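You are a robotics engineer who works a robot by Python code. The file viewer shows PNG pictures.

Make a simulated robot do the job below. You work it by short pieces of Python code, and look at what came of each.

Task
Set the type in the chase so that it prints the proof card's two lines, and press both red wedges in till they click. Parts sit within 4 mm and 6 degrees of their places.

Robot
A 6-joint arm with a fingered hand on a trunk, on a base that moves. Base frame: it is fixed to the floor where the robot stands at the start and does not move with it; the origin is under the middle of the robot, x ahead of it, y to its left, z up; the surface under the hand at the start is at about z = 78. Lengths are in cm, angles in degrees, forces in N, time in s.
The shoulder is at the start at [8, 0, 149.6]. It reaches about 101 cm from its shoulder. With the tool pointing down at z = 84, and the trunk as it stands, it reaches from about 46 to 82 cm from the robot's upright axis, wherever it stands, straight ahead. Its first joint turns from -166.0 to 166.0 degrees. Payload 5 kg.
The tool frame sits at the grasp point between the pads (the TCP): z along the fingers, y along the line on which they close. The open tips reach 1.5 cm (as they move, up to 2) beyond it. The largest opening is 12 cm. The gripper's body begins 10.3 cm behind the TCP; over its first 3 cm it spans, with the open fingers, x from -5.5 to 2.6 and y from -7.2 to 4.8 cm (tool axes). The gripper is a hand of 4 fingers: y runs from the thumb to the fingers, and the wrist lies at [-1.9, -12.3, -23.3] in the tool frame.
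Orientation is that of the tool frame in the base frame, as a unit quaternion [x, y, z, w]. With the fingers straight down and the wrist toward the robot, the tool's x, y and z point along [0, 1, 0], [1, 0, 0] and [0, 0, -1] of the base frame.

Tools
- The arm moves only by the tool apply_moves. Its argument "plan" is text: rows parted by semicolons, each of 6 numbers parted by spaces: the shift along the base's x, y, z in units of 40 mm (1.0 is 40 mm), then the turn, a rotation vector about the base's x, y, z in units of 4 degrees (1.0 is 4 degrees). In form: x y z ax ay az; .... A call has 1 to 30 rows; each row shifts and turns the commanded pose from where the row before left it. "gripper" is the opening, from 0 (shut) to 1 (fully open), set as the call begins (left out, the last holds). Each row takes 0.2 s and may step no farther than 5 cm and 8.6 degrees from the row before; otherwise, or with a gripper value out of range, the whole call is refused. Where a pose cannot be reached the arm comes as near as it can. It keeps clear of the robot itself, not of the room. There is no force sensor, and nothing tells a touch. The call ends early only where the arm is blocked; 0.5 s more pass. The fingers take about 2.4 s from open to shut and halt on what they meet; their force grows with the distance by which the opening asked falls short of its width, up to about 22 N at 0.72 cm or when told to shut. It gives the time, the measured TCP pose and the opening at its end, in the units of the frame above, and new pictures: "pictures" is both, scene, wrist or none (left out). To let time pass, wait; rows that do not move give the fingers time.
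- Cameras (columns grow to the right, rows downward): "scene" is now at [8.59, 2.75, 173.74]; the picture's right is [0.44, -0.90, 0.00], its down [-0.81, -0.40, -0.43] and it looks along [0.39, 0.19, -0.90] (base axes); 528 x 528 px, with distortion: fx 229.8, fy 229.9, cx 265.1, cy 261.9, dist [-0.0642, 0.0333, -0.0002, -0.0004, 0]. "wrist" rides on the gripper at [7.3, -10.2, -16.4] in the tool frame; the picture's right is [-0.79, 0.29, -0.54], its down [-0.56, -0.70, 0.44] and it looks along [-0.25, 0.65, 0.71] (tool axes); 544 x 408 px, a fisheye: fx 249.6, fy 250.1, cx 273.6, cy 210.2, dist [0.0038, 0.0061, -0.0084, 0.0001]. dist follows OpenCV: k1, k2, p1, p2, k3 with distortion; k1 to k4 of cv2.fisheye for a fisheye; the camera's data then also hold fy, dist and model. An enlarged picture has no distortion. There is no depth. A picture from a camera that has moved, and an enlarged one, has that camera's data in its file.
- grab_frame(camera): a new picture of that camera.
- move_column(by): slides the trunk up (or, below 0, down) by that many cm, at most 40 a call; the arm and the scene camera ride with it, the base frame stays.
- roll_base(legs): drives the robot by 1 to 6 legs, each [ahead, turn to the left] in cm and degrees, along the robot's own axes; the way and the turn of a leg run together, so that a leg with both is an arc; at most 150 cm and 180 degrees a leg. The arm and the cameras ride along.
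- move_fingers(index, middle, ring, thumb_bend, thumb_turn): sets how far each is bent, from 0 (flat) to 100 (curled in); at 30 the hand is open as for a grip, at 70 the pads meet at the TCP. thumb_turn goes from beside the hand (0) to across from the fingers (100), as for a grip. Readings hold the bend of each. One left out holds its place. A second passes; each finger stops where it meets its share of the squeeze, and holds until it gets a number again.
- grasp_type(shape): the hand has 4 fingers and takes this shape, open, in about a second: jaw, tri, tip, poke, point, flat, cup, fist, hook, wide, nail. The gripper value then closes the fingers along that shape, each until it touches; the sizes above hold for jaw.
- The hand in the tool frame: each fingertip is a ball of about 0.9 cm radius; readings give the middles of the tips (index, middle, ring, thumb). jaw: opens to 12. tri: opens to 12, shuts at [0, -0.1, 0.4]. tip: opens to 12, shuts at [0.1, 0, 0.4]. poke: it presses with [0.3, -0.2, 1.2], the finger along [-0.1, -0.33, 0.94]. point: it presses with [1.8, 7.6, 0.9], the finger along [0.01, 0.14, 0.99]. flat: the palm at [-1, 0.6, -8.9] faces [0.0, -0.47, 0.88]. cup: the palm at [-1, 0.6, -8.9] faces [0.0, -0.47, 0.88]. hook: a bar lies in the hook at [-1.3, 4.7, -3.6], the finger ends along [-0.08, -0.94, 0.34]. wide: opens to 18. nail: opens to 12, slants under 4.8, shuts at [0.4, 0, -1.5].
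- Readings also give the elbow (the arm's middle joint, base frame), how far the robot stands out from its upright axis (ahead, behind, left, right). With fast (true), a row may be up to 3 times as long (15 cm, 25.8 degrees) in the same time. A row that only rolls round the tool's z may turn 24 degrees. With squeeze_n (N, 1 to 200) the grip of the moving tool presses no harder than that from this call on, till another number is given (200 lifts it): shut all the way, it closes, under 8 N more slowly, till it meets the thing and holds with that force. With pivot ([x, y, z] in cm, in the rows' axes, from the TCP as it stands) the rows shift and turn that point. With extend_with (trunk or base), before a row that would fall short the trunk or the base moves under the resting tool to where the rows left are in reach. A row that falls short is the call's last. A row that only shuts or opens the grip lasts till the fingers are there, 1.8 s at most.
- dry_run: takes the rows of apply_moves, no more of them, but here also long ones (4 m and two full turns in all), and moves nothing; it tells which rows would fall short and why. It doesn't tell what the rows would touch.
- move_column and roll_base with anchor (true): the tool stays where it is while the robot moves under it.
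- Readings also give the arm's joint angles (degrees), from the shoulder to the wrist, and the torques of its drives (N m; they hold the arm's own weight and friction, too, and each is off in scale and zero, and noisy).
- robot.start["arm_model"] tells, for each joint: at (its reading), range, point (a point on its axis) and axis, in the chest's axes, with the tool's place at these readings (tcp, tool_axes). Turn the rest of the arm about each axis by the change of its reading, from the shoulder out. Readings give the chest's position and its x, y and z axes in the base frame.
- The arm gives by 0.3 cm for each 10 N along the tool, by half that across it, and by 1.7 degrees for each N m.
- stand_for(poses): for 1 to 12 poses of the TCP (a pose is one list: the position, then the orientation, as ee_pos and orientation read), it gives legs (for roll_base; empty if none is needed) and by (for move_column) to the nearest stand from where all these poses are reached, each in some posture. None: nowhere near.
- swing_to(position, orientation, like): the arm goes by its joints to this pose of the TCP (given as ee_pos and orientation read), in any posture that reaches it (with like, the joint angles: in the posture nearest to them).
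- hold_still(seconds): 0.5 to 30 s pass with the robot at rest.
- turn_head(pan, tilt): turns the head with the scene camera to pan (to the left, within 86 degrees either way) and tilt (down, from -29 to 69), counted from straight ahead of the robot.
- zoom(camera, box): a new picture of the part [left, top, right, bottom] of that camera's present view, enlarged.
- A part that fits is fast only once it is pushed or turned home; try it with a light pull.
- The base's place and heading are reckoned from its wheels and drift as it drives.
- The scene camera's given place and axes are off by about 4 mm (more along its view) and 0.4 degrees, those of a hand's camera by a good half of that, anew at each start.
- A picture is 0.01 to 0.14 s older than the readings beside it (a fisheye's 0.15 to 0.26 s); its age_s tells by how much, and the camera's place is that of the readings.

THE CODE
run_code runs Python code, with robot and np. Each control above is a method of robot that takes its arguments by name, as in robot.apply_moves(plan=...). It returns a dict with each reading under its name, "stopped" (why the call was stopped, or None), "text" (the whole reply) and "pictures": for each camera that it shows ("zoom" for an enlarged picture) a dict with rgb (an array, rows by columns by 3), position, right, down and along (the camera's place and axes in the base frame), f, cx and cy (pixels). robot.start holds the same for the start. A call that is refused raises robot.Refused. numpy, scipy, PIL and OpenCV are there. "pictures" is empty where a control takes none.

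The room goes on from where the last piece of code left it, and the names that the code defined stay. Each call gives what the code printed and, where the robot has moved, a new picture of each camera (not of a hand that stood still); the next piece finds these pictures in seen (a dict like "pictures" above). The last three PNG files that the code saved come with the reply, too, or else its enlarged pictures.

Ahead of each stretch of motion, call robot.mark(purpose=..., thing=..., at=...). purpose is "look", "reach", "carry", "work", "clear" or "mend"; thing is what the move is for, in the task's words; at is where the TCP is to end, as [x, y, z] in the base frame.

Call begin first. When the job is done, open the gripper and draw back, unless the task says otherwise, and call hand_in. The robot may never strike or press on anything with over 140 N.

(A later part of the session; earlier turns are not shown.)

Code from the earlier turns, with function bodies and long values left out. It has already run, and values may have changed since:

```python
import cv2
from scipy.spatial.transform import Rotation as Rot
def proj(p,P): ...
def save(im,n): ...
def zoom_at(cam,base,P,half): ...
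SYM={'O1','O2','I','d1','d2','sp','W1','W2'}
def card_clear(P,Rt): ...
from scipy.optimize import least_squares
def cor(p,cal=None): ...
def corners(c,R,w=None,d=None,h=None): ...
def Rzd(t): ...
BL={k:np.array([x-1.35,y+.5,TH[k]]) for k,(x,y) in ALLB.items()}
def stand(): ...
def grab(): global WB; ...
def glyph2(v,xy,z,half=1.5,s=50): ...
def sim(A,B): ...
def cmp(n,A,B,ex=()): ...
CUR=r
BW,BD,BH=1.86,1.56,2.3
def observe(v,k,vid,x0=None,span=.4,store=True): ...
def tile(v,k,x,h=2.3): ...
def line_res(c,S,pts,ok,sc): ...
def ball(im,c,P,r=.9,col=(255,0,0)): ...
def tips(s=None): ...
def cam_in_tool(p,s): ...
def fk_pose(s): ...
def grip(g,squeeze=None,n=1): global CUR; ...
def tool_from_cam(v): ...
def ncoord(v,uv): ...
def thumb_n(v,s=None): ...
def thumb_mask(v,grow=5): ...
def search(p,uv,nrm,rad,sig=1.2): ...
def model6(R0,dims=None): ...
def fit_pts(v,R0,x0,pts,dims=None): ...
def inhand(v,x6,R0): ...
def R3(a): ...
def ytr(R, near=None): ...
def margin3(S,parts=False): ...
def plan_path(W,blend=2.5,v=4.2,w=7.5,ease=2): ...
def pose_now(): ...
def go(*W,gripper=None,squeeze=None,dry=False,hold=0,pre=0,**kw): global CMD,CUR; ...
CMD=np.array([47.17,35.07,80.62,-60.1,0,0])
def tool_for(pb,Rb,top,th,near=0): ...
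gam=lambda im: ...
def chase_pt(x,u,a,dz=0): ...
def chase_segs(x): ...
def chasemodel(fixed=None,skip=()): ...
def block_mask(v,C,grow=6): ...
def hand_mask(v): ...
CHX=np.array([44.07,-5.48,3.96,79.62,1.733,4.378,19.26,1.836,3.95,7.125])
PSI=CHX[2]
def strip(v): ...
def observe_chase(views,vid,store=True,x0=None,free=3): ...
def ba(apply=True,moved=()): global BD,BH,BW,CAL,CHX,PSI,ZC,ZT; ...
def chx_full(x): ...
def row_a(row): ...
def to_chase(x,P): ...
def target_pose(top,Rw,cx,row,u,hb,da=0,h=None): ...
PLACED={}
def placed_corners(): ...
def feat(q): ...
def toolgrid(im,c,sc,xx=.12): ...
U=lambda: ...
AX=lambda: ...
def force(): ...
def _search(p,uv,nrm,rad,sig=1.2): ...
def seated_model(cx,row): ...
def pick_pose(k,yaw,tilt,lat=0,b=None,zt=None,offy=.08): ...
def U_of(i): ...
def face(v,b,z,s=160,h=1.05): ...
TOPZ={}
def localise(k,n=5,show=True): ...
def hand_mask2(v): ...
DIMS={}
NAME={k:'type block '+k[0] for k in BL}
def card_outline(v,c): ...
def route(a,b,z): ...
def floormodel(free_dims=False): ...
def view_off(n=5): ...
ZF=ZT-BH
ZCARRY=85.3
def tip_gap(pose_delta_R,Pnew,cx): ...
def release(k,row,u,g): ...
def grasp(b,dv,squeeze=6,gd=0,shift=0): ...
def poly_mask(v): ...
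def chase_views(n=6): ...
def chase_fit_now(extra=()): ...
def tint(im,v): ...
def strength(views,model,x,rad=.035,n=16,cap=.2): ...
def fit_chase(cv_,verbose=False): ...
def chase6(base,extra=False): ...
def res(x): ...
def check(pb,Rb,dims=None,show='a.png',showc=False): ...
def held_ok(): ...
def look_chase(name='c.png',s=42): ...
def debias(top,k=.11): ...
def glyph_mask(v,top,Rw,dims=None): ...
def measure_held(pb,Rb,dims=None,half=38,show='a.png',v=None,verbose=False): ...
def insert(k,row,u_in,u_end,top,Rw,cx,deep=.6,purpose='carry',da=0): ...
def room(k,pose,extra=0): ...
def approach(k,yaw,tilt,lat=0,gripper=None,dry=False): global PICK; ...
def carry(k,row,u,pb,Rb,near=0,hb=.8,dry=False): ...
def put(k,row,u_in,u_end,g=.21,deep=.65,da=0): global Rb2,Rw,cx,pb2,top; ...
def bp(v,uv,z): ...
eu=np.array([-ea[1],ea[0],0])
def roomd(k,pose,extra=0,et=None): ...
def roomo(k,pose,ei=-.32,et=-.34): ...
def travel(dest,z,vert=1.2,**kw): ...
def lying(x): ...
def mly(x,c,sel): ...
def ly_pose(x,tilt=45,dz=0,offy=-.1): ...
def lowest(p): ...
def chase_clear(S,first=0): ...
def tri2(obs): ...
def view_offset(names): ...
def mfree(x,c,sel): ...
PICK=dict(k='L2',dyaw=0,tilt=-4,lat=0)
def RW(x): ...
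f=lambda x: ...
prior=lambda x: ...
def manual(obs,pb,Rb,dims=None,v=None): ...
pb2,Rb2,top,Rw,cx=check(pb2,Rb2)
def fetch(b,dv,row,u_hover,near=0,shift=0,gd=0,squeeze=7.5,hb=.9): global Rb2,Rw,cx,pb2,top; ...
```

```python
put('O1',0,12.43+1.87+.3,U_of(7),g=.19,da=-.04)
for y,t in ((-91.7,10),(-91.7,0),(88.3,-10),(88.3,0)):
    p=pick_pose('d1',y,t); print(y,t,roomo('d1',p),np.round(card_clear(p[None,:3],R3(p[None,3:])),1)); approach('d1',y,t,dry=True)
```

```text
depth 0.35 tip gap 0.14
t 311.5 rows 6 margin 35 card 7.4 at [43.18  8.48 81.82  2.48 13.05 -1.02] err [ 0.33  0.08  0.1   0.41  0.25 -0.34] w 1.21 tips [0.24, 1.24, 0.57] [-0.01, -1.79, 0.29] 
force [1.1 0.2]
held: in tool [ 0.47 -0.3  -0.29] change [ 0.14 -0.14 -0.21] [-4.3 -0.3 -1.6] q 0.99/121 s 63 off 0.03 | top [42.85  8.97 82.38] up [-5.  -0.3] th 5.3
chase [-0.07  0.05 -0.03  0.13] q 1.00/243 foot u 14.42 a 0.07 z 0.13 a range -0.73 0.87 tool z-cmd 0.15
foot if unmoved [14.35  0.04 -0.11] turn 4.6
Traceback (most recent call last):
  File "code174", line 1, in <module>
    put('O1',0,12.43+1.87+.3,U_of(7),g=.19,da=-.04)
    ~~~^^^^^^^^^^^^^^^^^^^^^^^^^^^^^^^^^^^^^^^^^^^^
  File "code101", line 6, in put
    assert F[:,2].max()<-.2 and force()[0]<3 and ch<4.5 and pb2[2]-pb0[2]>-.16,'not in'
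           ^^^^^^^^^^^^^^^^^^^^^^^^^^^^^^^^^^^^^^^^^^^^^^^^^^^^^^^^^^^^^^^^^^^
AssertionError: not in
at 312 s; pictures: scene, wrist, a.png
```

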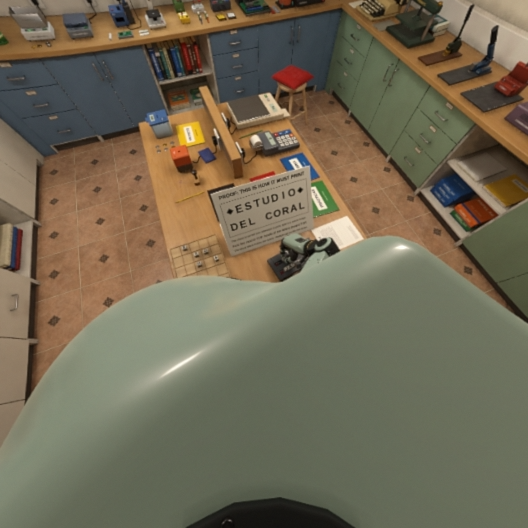

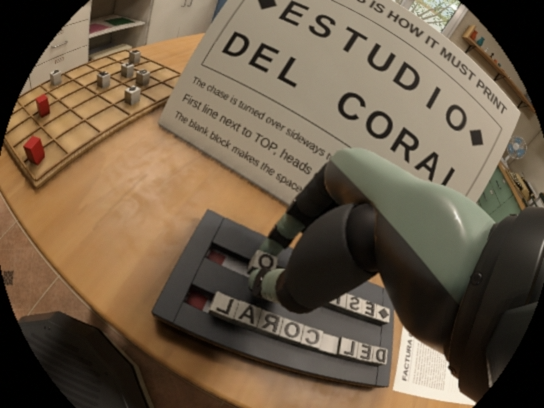

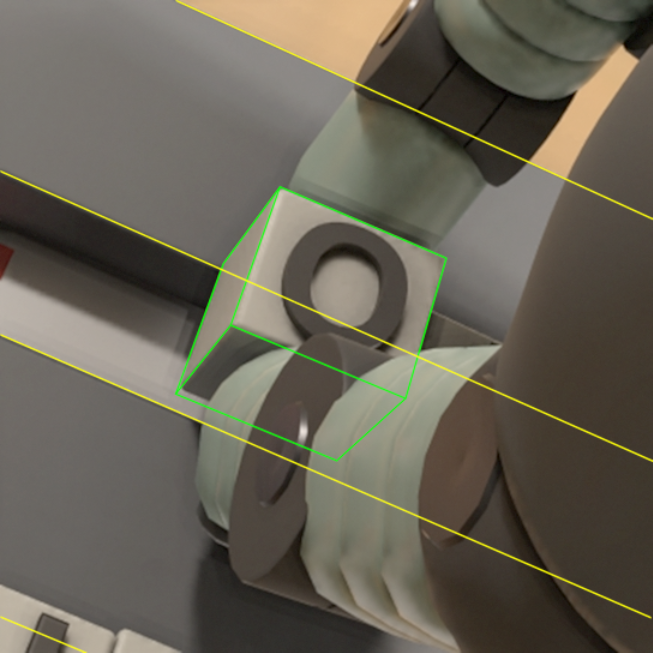

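```python
def rayshift(top,s):
    d=top-np.array(cor(WB)['position']); return top+s*d/np.linalg.norm(d)
def lipz(s):
    F=to_chase(cx,corners(rayshift(top,s),Rw)[4:]); A_=np.c_[F[:,:2],np.ones(4)]; c=np.linalg.lstsq(A_,F[:,2],rcond=None)[0]
    return min(c@[u,.874,1] for u in (F[:,0].min(),F[:,0].max())),F
from scipy.optimize import brentq
sray=brentq(lambda s:lipz(s)[0],-1,1); print(sray,np.round(lipz(sray)[1],2))
topc=rayshift(top,sray); P,R=tool_from_cam(WB); print('in tool',np.round(R.T@(topc-P),2))
A=CMD.copy(); A[2]+=.6
T=target_pose(topc,Rw,cx,0,14.55,.28+.2,da=0); T[4]=CMD[4]; B=T.copy(); B[2]=max(T[2]+.15,A[2]); print(np.round(T-CMD,2))
robot.mark(purpose='mend',thing=NAME['O1'],at=T[:3].tolist())
go(A,B,T,v=.5,w=4,ease=0,blend=.15,hold=2); print(force())
pb2,Rb2,top,Rw,cx=check(pb2,Rb2); print(np.round(to_chase(cx,corners(rayshift(top,sray),Rw)[4:]),2))
```

```text
0.2220092962641702 [[15.34  0.95  0.01]
 [13.47  0.98  0.01]
 [13.44 -0.58 -0.13]
 [15.31 -0.62 -0.13]]
in tool [ 0.4  -0.2  -0.11]
[-0.03  0.16  0.53 -2.25  0.    5.14]
t 312.6 rows 5 margin 34 card 7.6 at [43.09  8.71 82.05  0.25 12.68  4.37] err [ 0.27  0.15 -0.21  0.43 -0.12 -0.09] w 1.19 tips [0.16, 1.36, 0.46] [-0.01, -1.79, 0.29] 
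[-0.2 -5.9]
held: in tool [ 0.41 -0.25 -0.17] change [-0.06  0.06  0.11] [-0.1 -0.1 -0.3] q 1.00/121 s 68 off 0.02 | top [42.94  8.99 82.42] up [0.3 0.2] th 4.6
chase [-0.03  0.    0.04  0.04] q 1.00/242 foot u 14.48 a -0.06 z 0.25 a range -0.85 0.73 tool z-cmd -0.16
[[15.38  0.81  0.04]
 [13.52  0.82  0.05]
 [13.51 -0.75  0.06]
 [15.37 -0.76  0.05]]
at 313 s; pictures: scene, wrist, a.png
```

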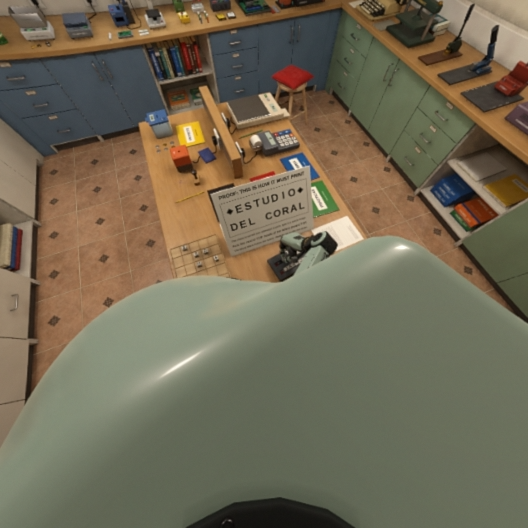

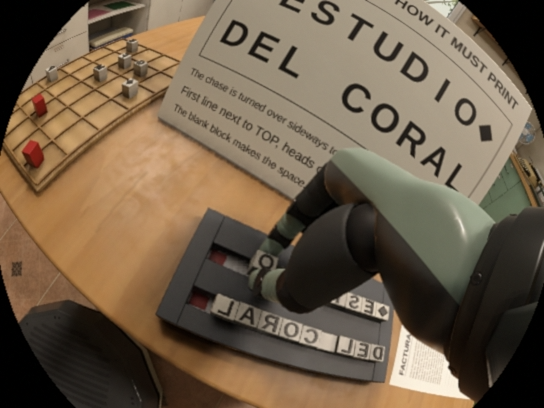

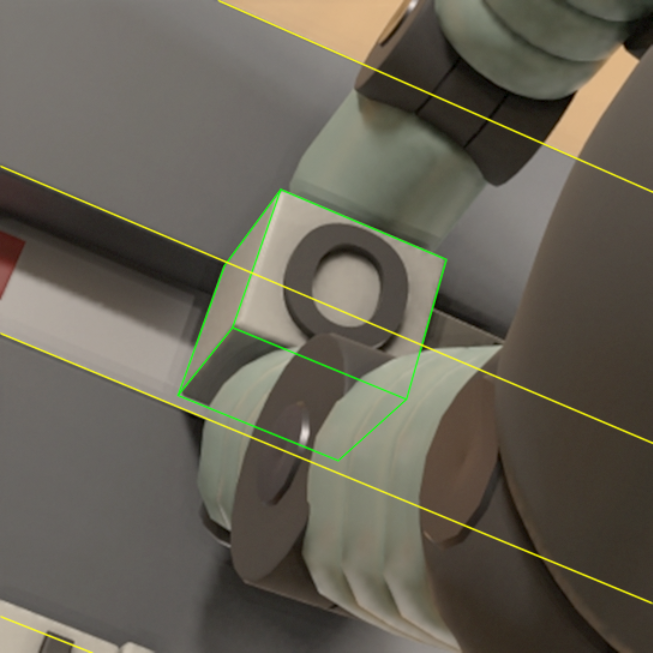

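```python
P,R=tool_from_cam(WB); g_=tip_gap(R,P,cx); print('tip gap',g_)
T1=CMD.copy(); T1[2]-=min(.7,g_-.1); T2=T1.copy(); T2[:3]-=(14.46-14.32)*eu
robot.mark(purpose='mend',thing=NAME['O1'],at=T2[:3].tolist())
go(T1,T2,v=.18,ease=0,blend=.05,hold=2); print(force()); pb0,Rb0=pb2,Rb2
pb2,Rb2,top,Rw,cx=check(pb2,Rb2); P,R=tool_from_cam(WB); print(np.round(to_chase(cx,corners(P+R@pb0,R@Rb0)[4:]),2))
```

```text
tip gap 0.6906509909479155
t 313.9 rows 6 margin 34 card 7.3 at [43.26  8.56 81.62  0.25 12.68  4.37] err [ 0.43  0.14 -0.05  0.43 -0.12 -0.09] w 1.21 tips [0.16, 1.36, 0.46] [0.17, -1.54, 0.36] 
[-0.9 -4.7]
held: in tool [ 0.39 -0.13 -0.07] change [-0.02  0.12  0.1 ] [1.8 0.3 1.1] q 1.00/119 s 66 off -0.02 | top [43.05  8.87 81.83] up [2.1 0. ] th 3.8
chase [-0.1   0.02 -0.11  0.07] q 1.00/244 foot u 14.34 a 0.01 z -0.37 a range -0.78 0.79 tool z-cmd -0.07
[[15.27  0.75 -0.26]
 [13.4   0.76 -0.25]
 [13.39 -0.81 -0.25]
 [15.26 -0.82 -0.25]]
at 314 s; pictures: scene, wrist, a.png
```

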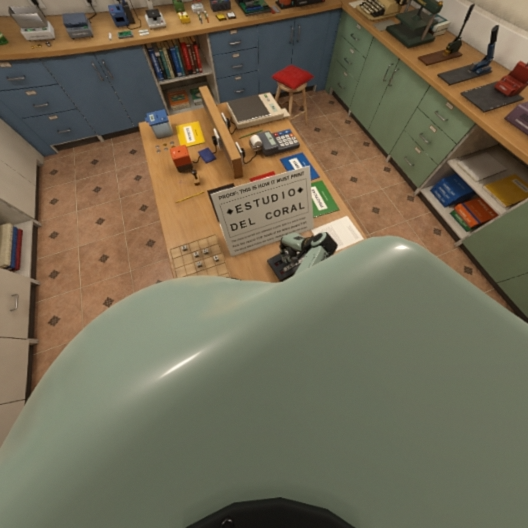

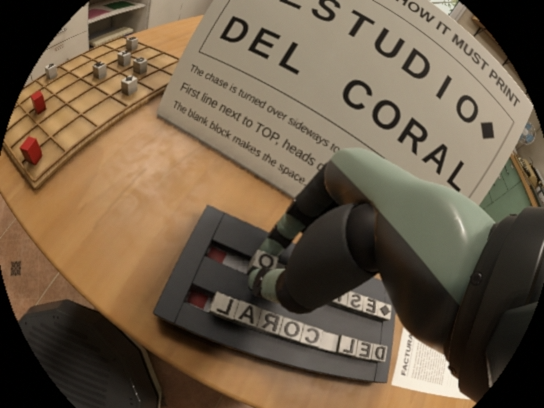

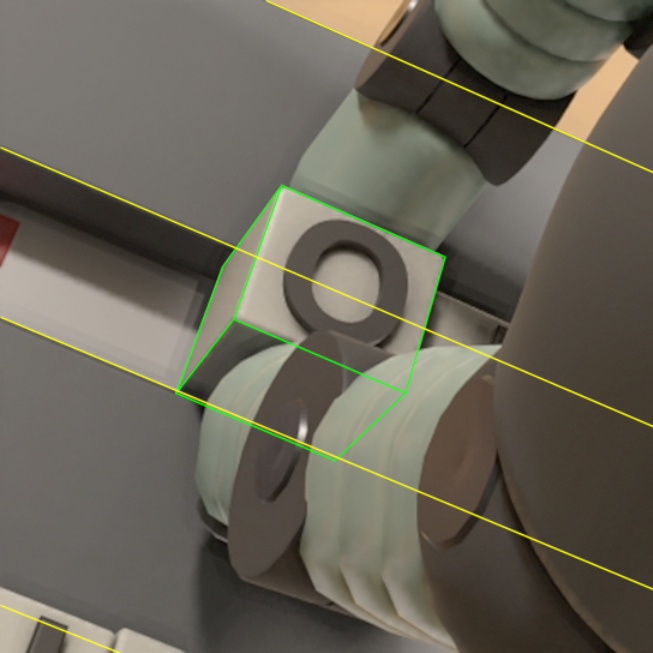

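```python
P,R=tool_from_cam(WB); REFV=zoom_at('wrist',WB,P+R@[0,0,.9],38)
release('O1',0,14.33,.19)
for y,t in ((-91.7,10),(-91.7,0),(88.3,-10),(88.3,0)):
    p=pick_pose('d1',y,t); print(y,t,roomo('d1',p),np.round(card_clear(p[None,:3],R3(p[None,3:])),1)); approach('d1',y,t,dry=True)
```

```text
t 315.4 at [43.24  8.55 81.63  0.25 12.68  4.37] w 2.69 tips [0.11, 2.1, 0.39] [0.03, -2.17, 0.26] 
-91.7 10 (2.82, 'M', 9) [2.6]
rows 16 margin 6 card 3.2 every row is in reach
-91.7 0 (2.82, 'M', 9) [2.2]
rows 16 margin 11 card 3.0 every row is in reach
88.3 -10 (3.45, 'G', 0) [2.]
rows 16 margin 22 card 2.8 every row is in reach
88.3 0 (3.4, 'G', 1) [1.8]
rows 16 margin 18 card 2.6 every row is in reach
at 315 s; pictures: scene, wrist, 1200_zoom.png
```

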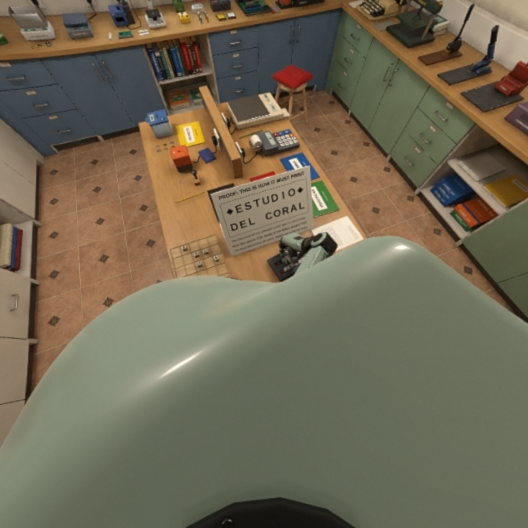

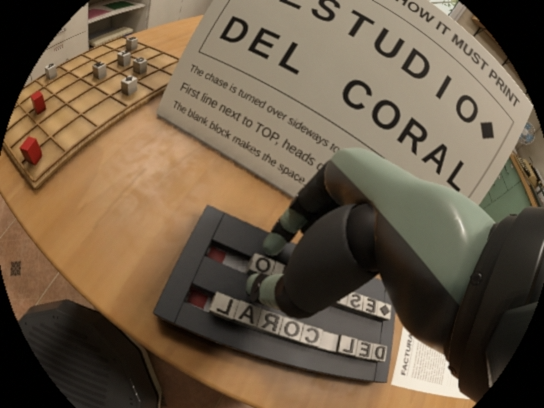

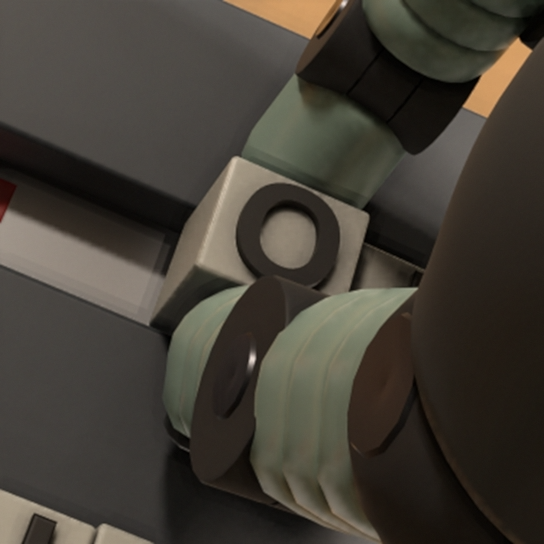

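```python
BL['d1'][2]=BL['d1'][2]-180
approach('d1',-91.7,3,gripper=.19)
b,dv,q=localise('d1'); look_chase()
```

```text
t 319.1 rows 16 margin 9 card 3.1 at [ 57.31  36.14  83.   -91.49   3.21   0.04] err [ 0.37  0.27 -0.23  0.21  0.21  0.04] w 2.31 tips [0.12, 2.01, 0.46] [-0.07, -2.16, 0.3] 
view off [ 0.02 -0.14 -0.04  0.02] q 0.87/434 ['d1', 'G', 'F', 'M', 'B'] | d1 [ 57.1   35.87 -89.88] moved [-0.01  0.01  1.86] q 0.79/77 | tool-cmd [ 0.31  0.17 -0.07] 0.3
at 319 s; pictures: scene, wrist, p.png, c.png
```

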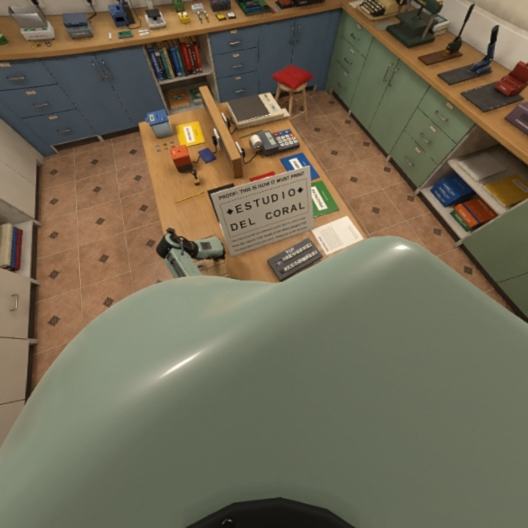

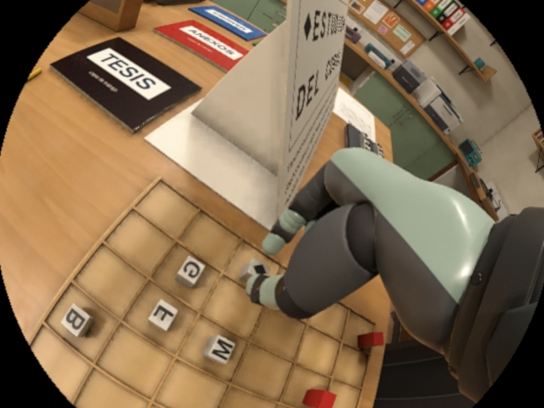

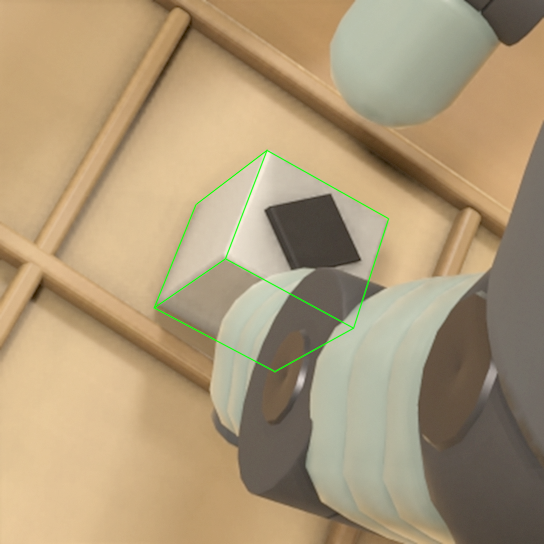

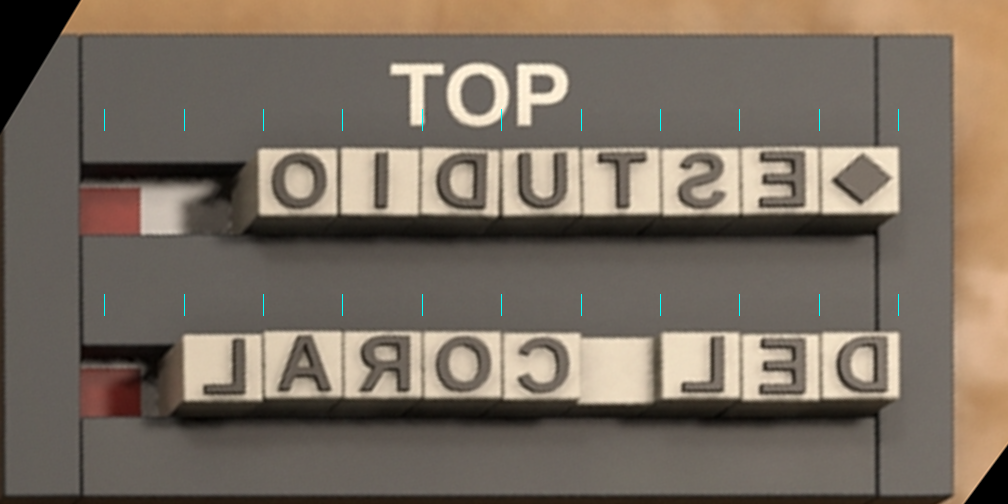

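```python
def carry(k,row,u,pb,Rb,near=0,hb=.8,dry=False):
    h=DIMS.get(k,(0,0,BH))[2]; best=None
    for fl in ((0,180) if k in SYM else (0,)):
        H=tool_for(pb,Rb,chase_pt(CHX,u,row_a(row)-.38,hb+h),PSI+fl,near)
        if best is None or abs(H[3]-near)<abs(best[3]-near): best=H
    H=best; assert abs(H[3]-near)<25,H
    if not dry: robot.mark(purpose='carry',thing=NAME[k],at=H[:3].tolist())
    return travel(H,ZCARRY+max(0,h-BH),hold=2,dry=dry,w=8.3)
b[2]=-90.8
fetch(b,dv,0,14.43+1.87+.35,gd=-.06,hb=.75)
```

```text
t 320.1 rows 3 margin 22 card 2.2 at [ 56.91  35.82  80.91 -90.46   3.32   0.01] err [ 0.29  0.19 -0.1   0.3   0.32  0.01] w 2.31 tips [0.12, 2.01, 0.46] [-0.07, -2.16, 0.3] 
t 321.4 at [ 56.88  35.81  80.89 -90.46   3.32   0.01] w 0.91 tips [0.19, 1.3, 0.56] [0.01, -1.73, 0.43] 
held: in tool [ 0.14 -0.2  -0.12] change [-0.09  0.01 -0.09] [-0.3 -1.8 -2.1] q 0.99/135 s 51 off 0.02 | top [57.27 35.89 81.04] up [1.5 0.4] th -88.3
t 325.0 rows 16 margin 8 card 2.8 at [43.09 11.02 82.6   1.86  4.78  0.17] err [ 0.39  0.02 -0.15 -0.19 -0.04 -0.3 ] w 0.93 tips [0.19, 1.3, 0.56] [-0.01, -1.67, 0.34] 
held: in tool [ 0.16 -0.16 -0.05] change [0.02 0.04 0.06] [ 1.   0.9 -0.3] q 1.00/114 s 60 off 0.02 | top [42.88 11.28 82.75] up [ 0.6 -0.8] th 4.5
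chase [-0.05 -0.04  0.07  0.04] q 0.94/225 foot u 16.85 a 0.07 z 0.58 a range -0.72 0.86 tool z-cmd -0.11
at 325 s; pictures: scene, wrist, p.png, a.png
```

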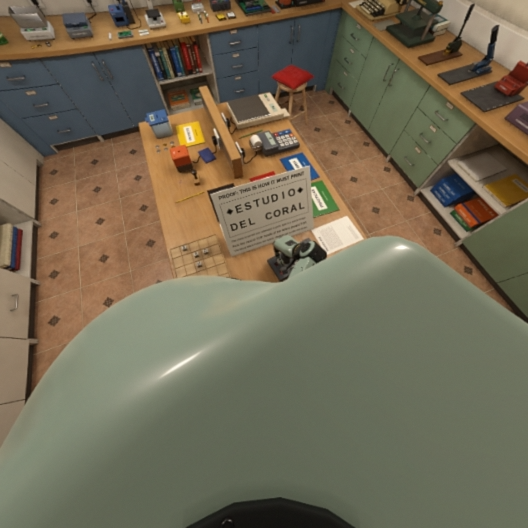

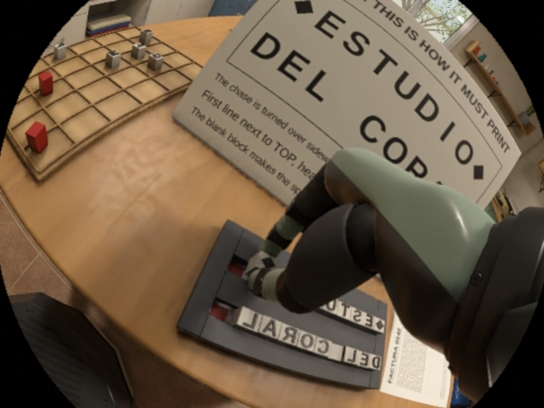

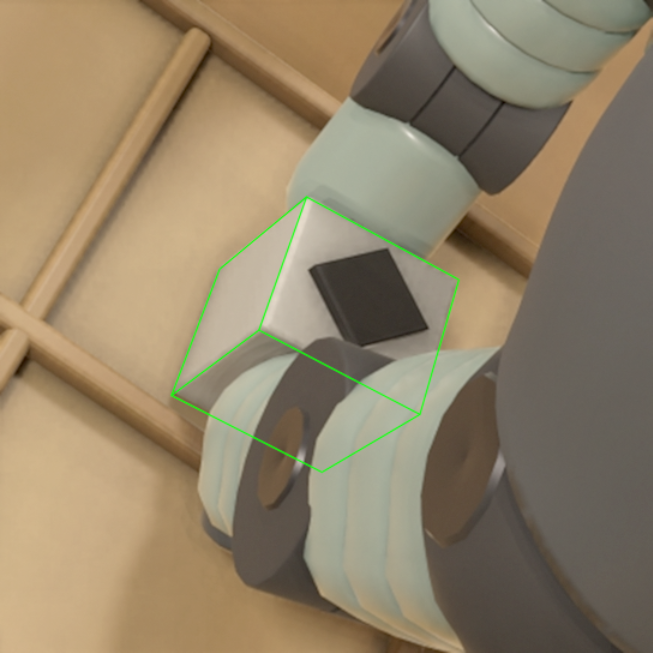

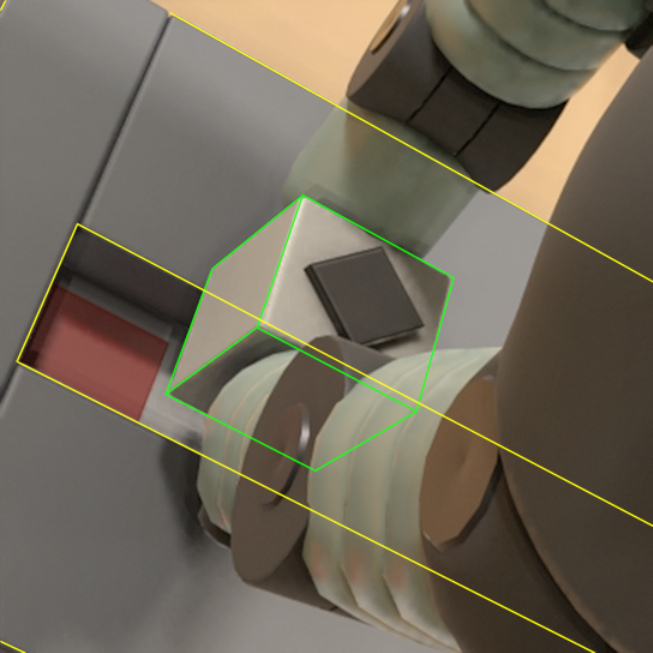

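```python
put('d1',0,16.68,U_of(8),g=.19,da=-.085)
PLACED['O1']=(0,14.3)
for k,y in (('W1',-9.9),('W2',-75.6),('W2',104.4),('W1',170.1)):
    print(k,y,[(t,roomo(k,pick_pose(k,y,t,zt=TOPZ[k]),0,0),float(np.round(margin3(pick_pose(k,y,t,zt=TOPZ[k])[None])[0]))) for t in (10,0,-10,-20)])
```

```text
depth 0.40 tip gap 0.14
t 326.3 rows 6 margin 35 card 7.8 at [42.95 10.41 81.84  2.03  4.05 -0.07] err [0.34 0.09 0.06 0.23 0.05 0.04] w 0.94 tips [0.19, 1.3, 0.56] [0.24, -1.71, 0.28] 
force [ 1.6 -0.7]
held: in tool [ 0.29 -0.14 -0.21] change [ 0.14  0.02 -0.16] [ 4.6 -1.2  4.8] q 0.99/109 s 46 off 0.00 | top [42.81 10.74 82.21] up [5.3 1. ] th -0.1
chase [-0.08 -0.05 -0.01  0.09] q 0.93/236 foot u 16.26 a -0.21 z -0.00 a range -1.06 0.63 tool z-cmd 0.11
foot if unmoved [16.16 -0.05 -0.18] turn 6.7
Traceback (most recent call last):
  File "code180", line 1, in <module>
    put('d1',0,16.68,U_of(8),g=.19,da=-.085)
    ~~~^^^^^^^^^^^^^^^^^^^^^^^^^^^^^^^^^^^^^
  File "code101", line 6, in put
    assert F[:,2].max()<-.2 and force()[0]<3 and ch<4.5 and pb2[2]-pb0[2]>-.16,'not in'
           ^^^^^^^^^^^^^^^^^^^^^^^^^^^^^^^^^^^^^^^^^^^^^^^^^^^^^^^^^^^^^^^^^^^
AssertionError: not in
at 326 s; pictures: scene, wrist, a.png
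```

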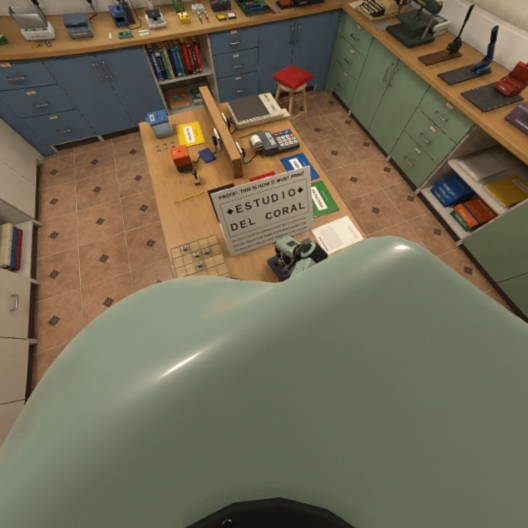

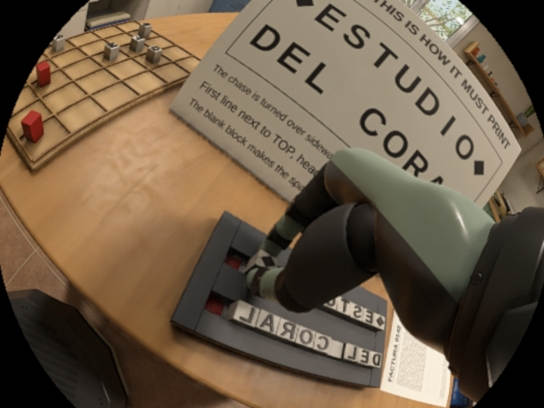

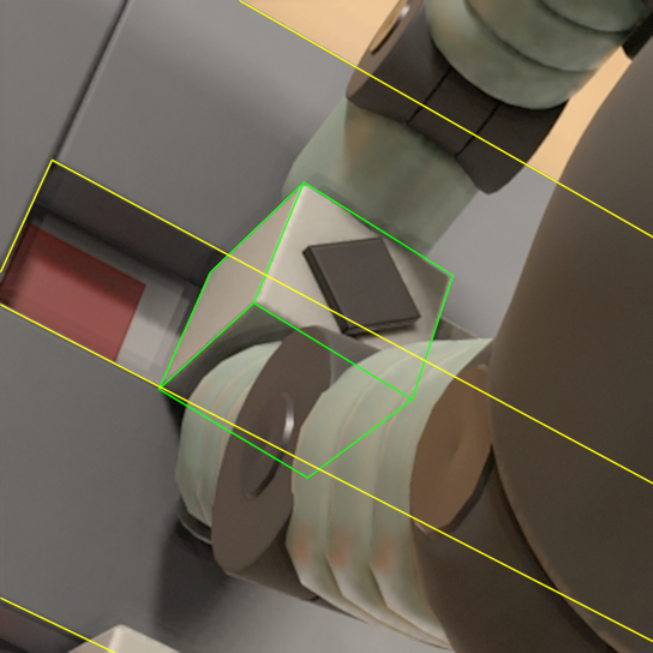

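```python
A=CMD.copy(); A[2]+=.55
T=target_pose(top,Rw,cx,0,16.5,.3+.18,da=0); T[4]=CMD[4]; T[3]=CMD[3]+.5*(T[3]-CMD[3]); B=T.copy(); B[2]=max(T[2]+.15,A[2]); print(np.round(T-CMD,2))
robot.mark(purpose='mend',thing=NAME['d1'],at=T[:3].tolist())
go(A,B,T,v=.5,w=4,ease=0,blend=.15,hold=2); print(force())
pb2,Rb2,top,Rw,cx=check(pb2,Rb2); print(np.round(to_chase(cx,corners(top,Rw)[4:]),2))
```

```text
[ 0.03  0.24  0.5   2.29  0.   -5.34]
t 327.4 rows 5 margin 34 card 8.0 at [43.02 10.61 82.13  4.17  4.11 -5.42] err [ 0.38  0.05 -0.15  0.08  0.1   0.02] w 0.94 tips [0.27, 1.3, 0.46] [0.03, -1.73, 0.27] 
[-1.3 -4.4]
held: in tool [ 0.19 -0.14 -0.19] change [-0.1   0.    0.02] [ 0.6  0.4 -4.4] q 0.97/116 s 54 off 0.02 | top [42.82 10.76 82.42] up [0.1 0.8] th 6.3
chase [-0.03 -0.06  0.01  0.07] q 0.95/192 foot u 16.29 a -0.04 z 0.22 a range -0.86 0.78 tool z-cmd -0.12
[[17.25  0.71  0.21]
 [15.38  0.78  0.23]
 [15.33 -0.79  0.24]
 [17.19 -0.86  0.21]]
at 327 s; pictures: scene, wrist, a.png
```

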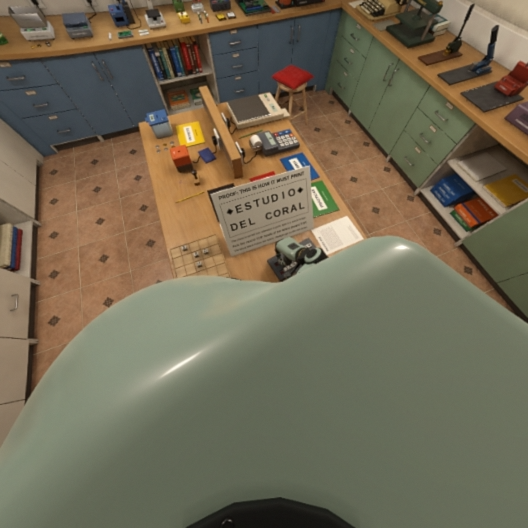

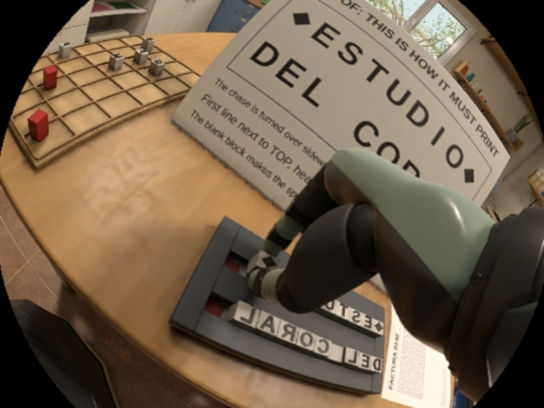

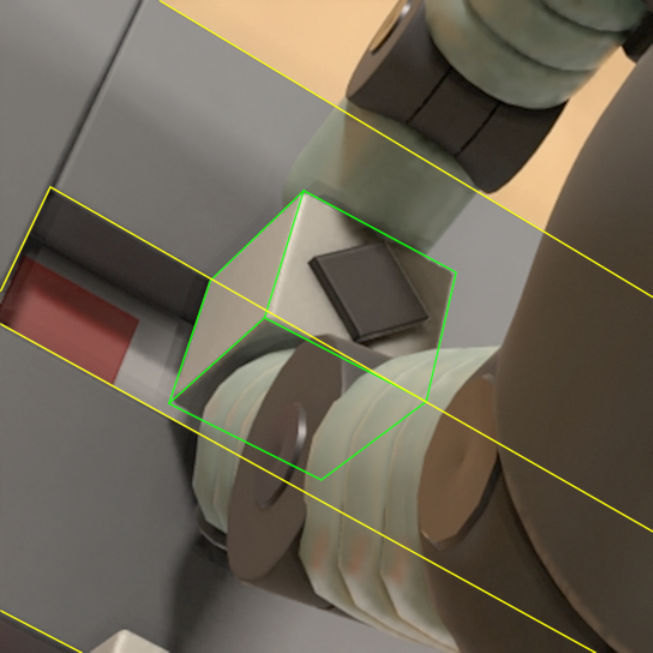

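```python
P,R=tool_from_cam(WB); g_=tip_gap(R,P,cx); print('tip gap',g_)
T0=target_pose(top,Rw,cx,0,16.36,.2,da=-.025); T0[4]=CMD[4]; print(np.round(T0-CMD,2))
T1=T0.copy(); T1[2]=CMD[2]-min(.7,g_-.04); T2=T1.copy(); T2[:3]-=(16.36-16.2)*eu
robot.mark(purpose='mend',thing=NAME['d1'],at=T2[:3].tolist())
go(T0,T1,T2,v=.17,w=1.5,ease=0,blend=.04,hold=2); print(force()); pb0,Rb0=pb2,Rb2
pb2,Rb2,top,Rw,cx=check(pb2,Rb2); P,R=tool_from_cam(WB); print(np.round(to_chase(cx,corners(P+R@pb0,R@Rb0)[4:]),2))
```

```text
tip gap 0.5553019220028119
[ 0.    0.04 -0.02 -2.1   0.   -0.12]
t 328.9 rows 7 margin 34 card 8.0 at [42.97 10.48 81.7   2.07  4.04 -5.67] err [ 0.31  0.04 -0.07  0.08  0.03 -0.11] w 0.94 tips [0.27, 1.3, 0.46] [0.03, -1.73, 0.27] 
[ 1.7 -2.3]
held: in tool [ 0.19 -0.15 -0.22] change [ 0.   -0.01 -0.03] [ 0.2  0.4 -0. ] q 1.00/107 s 55 off 0.01 | top [42.78 10.76 81.91] up [0.2 0.4] th 4.3
chase [-0.09  0.01  0.03 -0.04] q 0.95/219 foot u 16.24 a -0.03 z -0.19 a range -0.81 0.76 tool z-cmd -0.04
[[17.16  0.78 -0.23]
 [15.29  0.78 -0.2 ]
 [15.29 -0.79 -0.2 ]
 [17.16 -0.79 -0.22]]
at 329 s; pictures: scene, wrist, a.png
```

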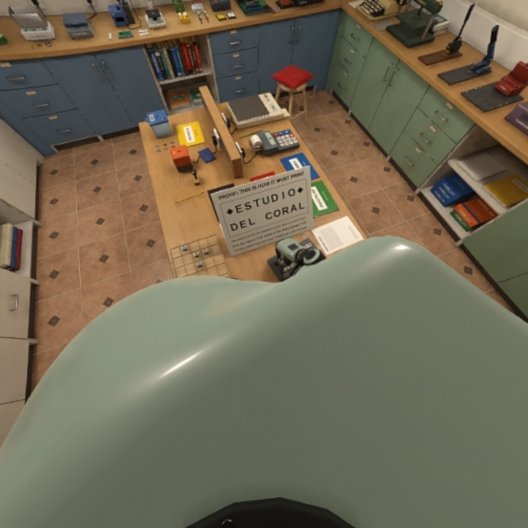

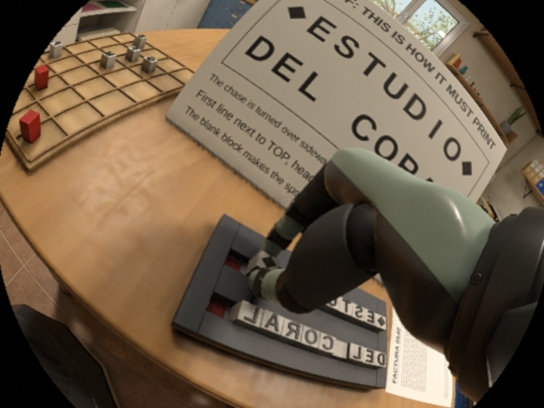

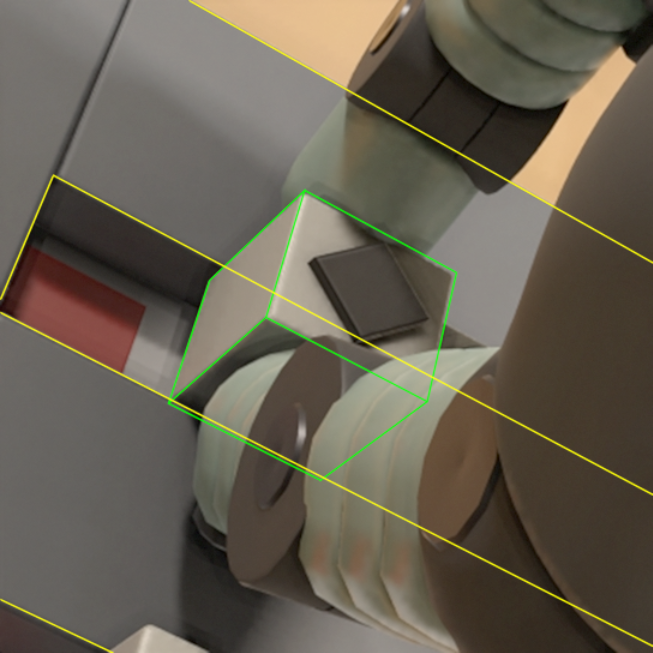

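```python
release('d1',0,16.24,.19); PLACED['O1']=(0,14.33)
for k,y in (('W1',-9.9),('W2',-75.6),('W2',104.4)):
    print(k,y,[(t,roomo(k,pick_pose(k,y,t,zt=TOPZ[k]),0,0),float(np.round(margin3(pick_pose(k,y,t,zt=TOPZ[k])[None])[0]))) for t in (10,0,-10,-15,-20)])
for t in (-10,-13,-16): approach('W1',-9.9,t,dry=True)
for t in (0,-5,-10): approach('W2',-75.6,t,dry=True)
```

```text
t 330.4 at [42.99 10.49 81.74  2.07  4.04 -5.67] w 2.92 tips [0.21, 2.1, 0.58] [0.05, -2.5, 0.34] 
W1 -9.9 [(10, (6.32, 'W2', 9), -3.0), (0, (6.49, 'M', 3), 1.0), (-10, (6.35, 'P', 3), 8.0), (-15, (6.01, 'P', 3), 13.0), (-20, (5.67, 'P', 3), 17.0)]
W2 -75.6 [(10, (6.36, 'W1', 9), -6.0), (0, (6.0, 'W1', 9), 10.0), (-10, (5.63, 'W1', 9), 15.0), (-15, (5.44, 'W1', 9), 11.0), (-20, (5.14, 'W1', 11), 8.0)]
W2 104.4 [(10, (4.85, 'W1', 19), 2.0), (0, (5.89, 'W1', 19), 6.0), (-10, (6.51, 'W1', 1), 10.0), (-15, (6.59, 'W1', 1), 12.0), (-20, (6.63, 'W1', 0), 14.0)]
rows 13 margin -4 card 8.7 would fall short: row 5, 6, 7, 8, 9, 10, 11 (row 5: the arm would meet the robot's body; short by 0.5 cm and 1.0 degrees; another posture of the arm reaches the last pose; with extend_with the robot looks for a place from which the rows are in reach)
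rows 13 margin -4 card 8.7 would fall short: row 5, 6, 7, 8, 9, 10, 11 (row 5: the arm would meet the robot's body; short by 0.8 cm and 1.0 degrees; another posture of the arm reaches the last pose; with extend_with the robot looks for a place from which the rows are in reach)
rows 13 margin -4 card 8.7 would fall short: row 5, 6, 7, 8, 9, 10, 11 (row 5: the arm would meet the robot's body; short by 1.8 cm and 3.0 degrees; another posture of the arm reaches the last pose; with extend_with the robot looks for a place from which the rows are in reach)
rows 15 margin 1 card 8.7 every row is in reach
rows 15 margin 2 card 8.7 every row is in reach
rows 15 margin 3 card 8.7 every row is in reach
at 331 s; pictures: scene, wrist
```

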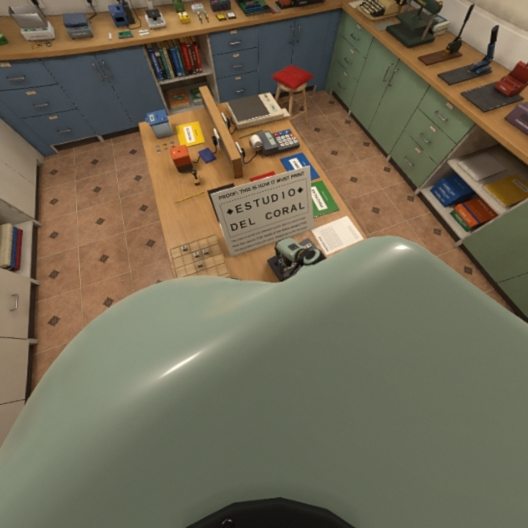

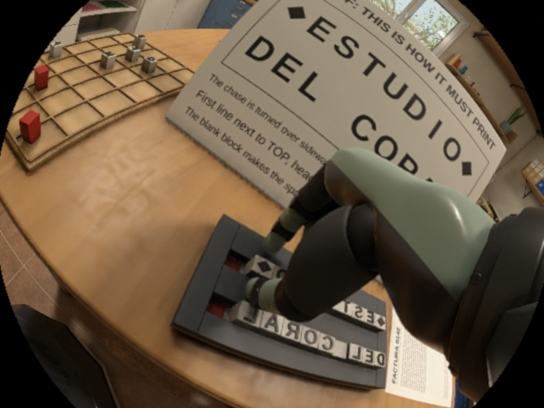

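```python
import itertools
def travel(dest,z,vert=1.2,**kw):
    a=CMD.copy(); a[2]=max(z,a[2]); b=dest.copy(); b[2]=max(z,b[2]+.01); best=None
    pk={k_:v_ for k_,v_ in kw.items() if k_ in ('v','w','ease')}; cap=min(8,margin3(np.array([CMD,dest])).min()-1)
    cands=sorted(itertools.product((0,2,4,6),(0,-8,8),(0,-12,12),(0,5,10)),key=lambda c:c[0]*.25+abs(c[1])*.08+abs(c[2])*.06+c[3]*.12)
    for dx,dt,dy,dr in cands:
        cost=dx*.25+abs(dt)*.08+abs(dy)*.06+dr*.12
        if best is not None and best[0]>=cap+6-cost: break
        W=[]; bl=[]
        if a[2]-CMD[2]>.3: W.append(a); bl.append((max(.2,min(2.,a[2]-max(CMD[2],z-2.))),3.))
        rt=route(a if W else CMD,b,z)
        if not rt and cost: rt=[(a+b)/2]
        for p in rt: W.append(p+[dx,0,0,dy,dt,dr]); bl.append((7,7))
        W.append(b); bl.append((3.,max(.01,min(b[2]-dest[2],vert+.6)))); W.append(dest)
        S=plan_path([CMD]+[list(w) for w in W],blend=bl,**pk); m=margin3(S).min(); cl=card_clear(S[:,:3],R3(S[:,3:])).min()
        sc=min(m,cap)+min(cl,2)*3-cost
        if best is None or sc>best[0]: best=(sc,W,bl,(dx,dt,dy,dr))
    print('via',best[3]); return go(*best[1],blend=best[2],**kw)
for t in (-10,-14): S=approach('W1',-9.9,t,dry=True); print([room('none',s)[0] for s in S])
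S=approach('W2',-75.6,-5,dry=True)
```

```text
via (6, 0, 0, 10)
rows 14 margin 7 card 5.2 every row is in reach
[9, 9, 9, 9, 9, 9, 8.03, 5.52, 4.46, 3.13, 1.99, 1.33]
via (6, 0, 0, 5)
rows 14 margin 8 card 5.3 every row is in reach
[9, 9, 9, 9, 9, 9, 7.82, 5.49, 4.42, 3.1, 1.99, 1.33]
via (6, 0, 0, 5)
rows 14 margin 9 card 7.6 every row is in reach
at 331 s; pictures: scene, wrist
```

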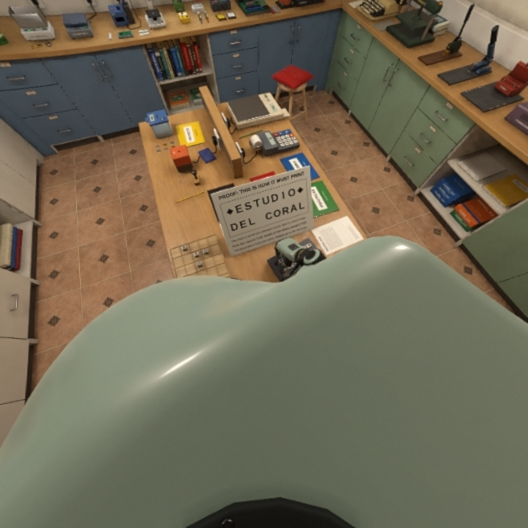

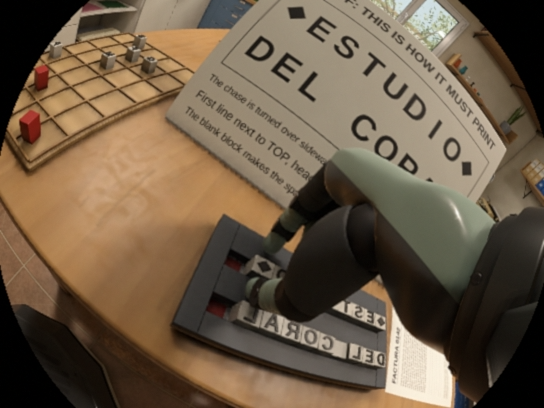

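```python
approach('W1',-9.9,-13,gripper=.19)
b,dv,q=localise('W1'); look_chase()
v=zoom_at('wrist',WB,[*BL['W1'][:2],80],35); save(cv2.resize(gam(v['rgb']),None,fx=1.3,fy=1.3),'a.png')
```

```text
via (6, 0, 0, 10)
t 333.7 rows 14 margin 9 card 5.2 at [ 46.88  45.7   83.68  -9.8  -12.63  -0.02] err [ 0.15  0.13 -0.09  0.1   0.37 -0.02] w 2.27 tips [0.06, 2.08, 0.44] [-0.02, -2.17, 0.37] 
view off [ 0.08 -0.07  0.12  0.01] q 0.81/416 ['M', 'P', 'F', 'B'] | W1 [ 46.77  45.45 -10.97] moved [ 0.03 -0.13 -1.12] q 0.77/73 | tool-cmd [ 0.26  0.1  -0.03] 0.0
at 334 s; pictures: scene, wrist, p.png, c.png, a.png
```

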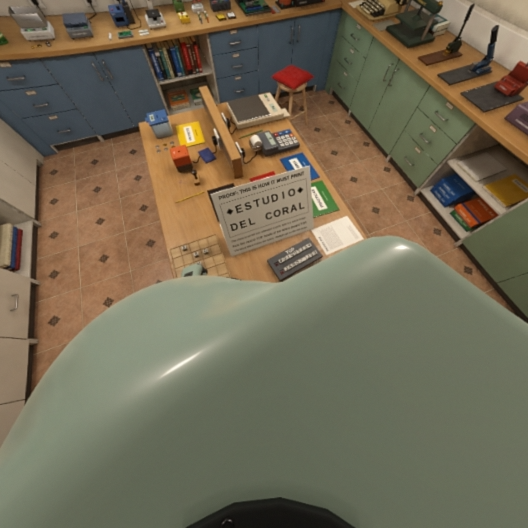

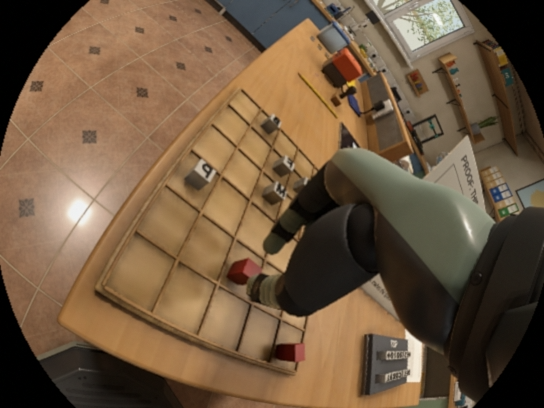

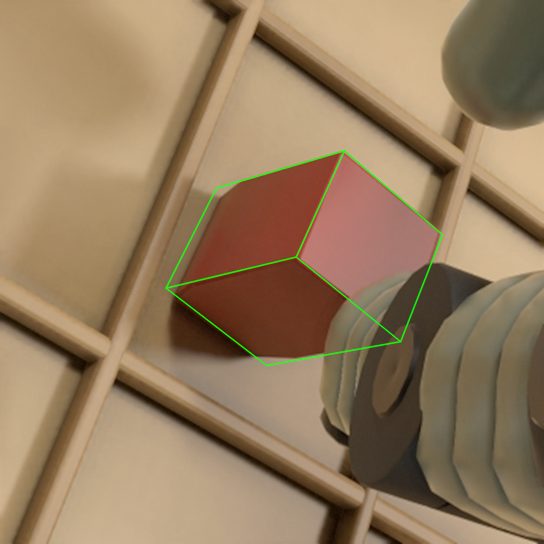

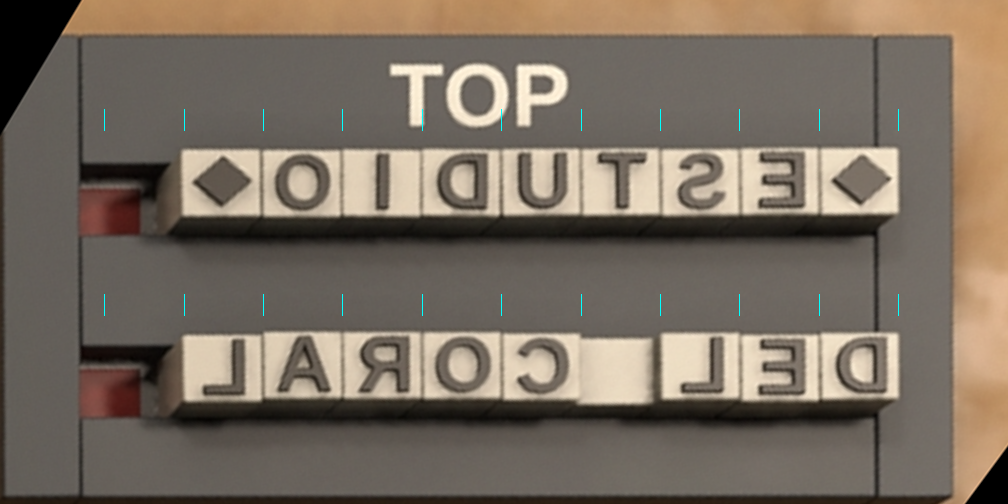

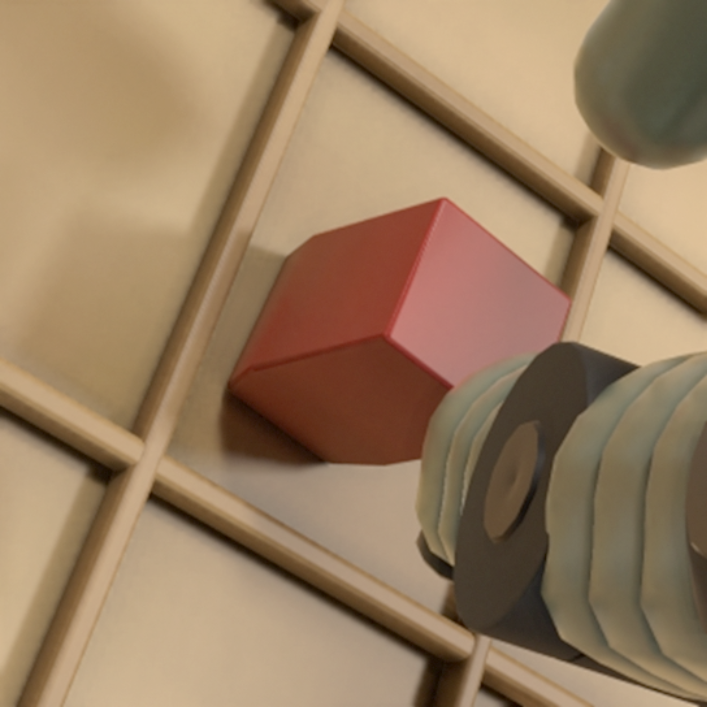

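```python
def wpts(g):
    w,d,h,ch,ci,cd=g; L=[]
    for z,ww,dd in ((0,w,d),(-h+ch,w,d),(-h,w-2*ci,d-2*cd)):
        for sx,sy in ((1,1),(1,-1),(-1,-1),(-1,1)): L.append([sx*dd/2,sy*ww/2,z])
    return np.array(L)
obs={0:(444,198),3:(386,335),1:(571,300),4:(313,236),7:(247,372),11:(229,387),8:(285,261),10:(325,463),6:(386,464)}
O=np.array(list(obs.values()))/1.3; ids=list(obs); vv=cor(v); zf=ZF+.12
def f(x):
    g=x[3:9]; X=np.array([x[0],x[1],zf+g[2]])+wpts(g)@Rzd(x[2]).T; return np.r_[(proj(vv,X[ids])-O).ravel(),(g[5])*5]
r_=least_squares(f,[46.85,45.4,-11,1.87,1.57,2.72,.6,.2,0]); print(np.round(r_.x,2),np.round(f(r_.x),1))
```

```text
[46.8  45.46 -9.13  1.84  1.54  2.82  0.7   0.22  0.02] [-0.2 -0.5 -0.5  1.7  1.   0.5 -1.2  0.   2.8 -2.2 -1.8  1.5  0.5 -0.   1.2 -2.1 -1.9  1.   0.1]
at 334 s; pictures: none, as the robot has not moved
```

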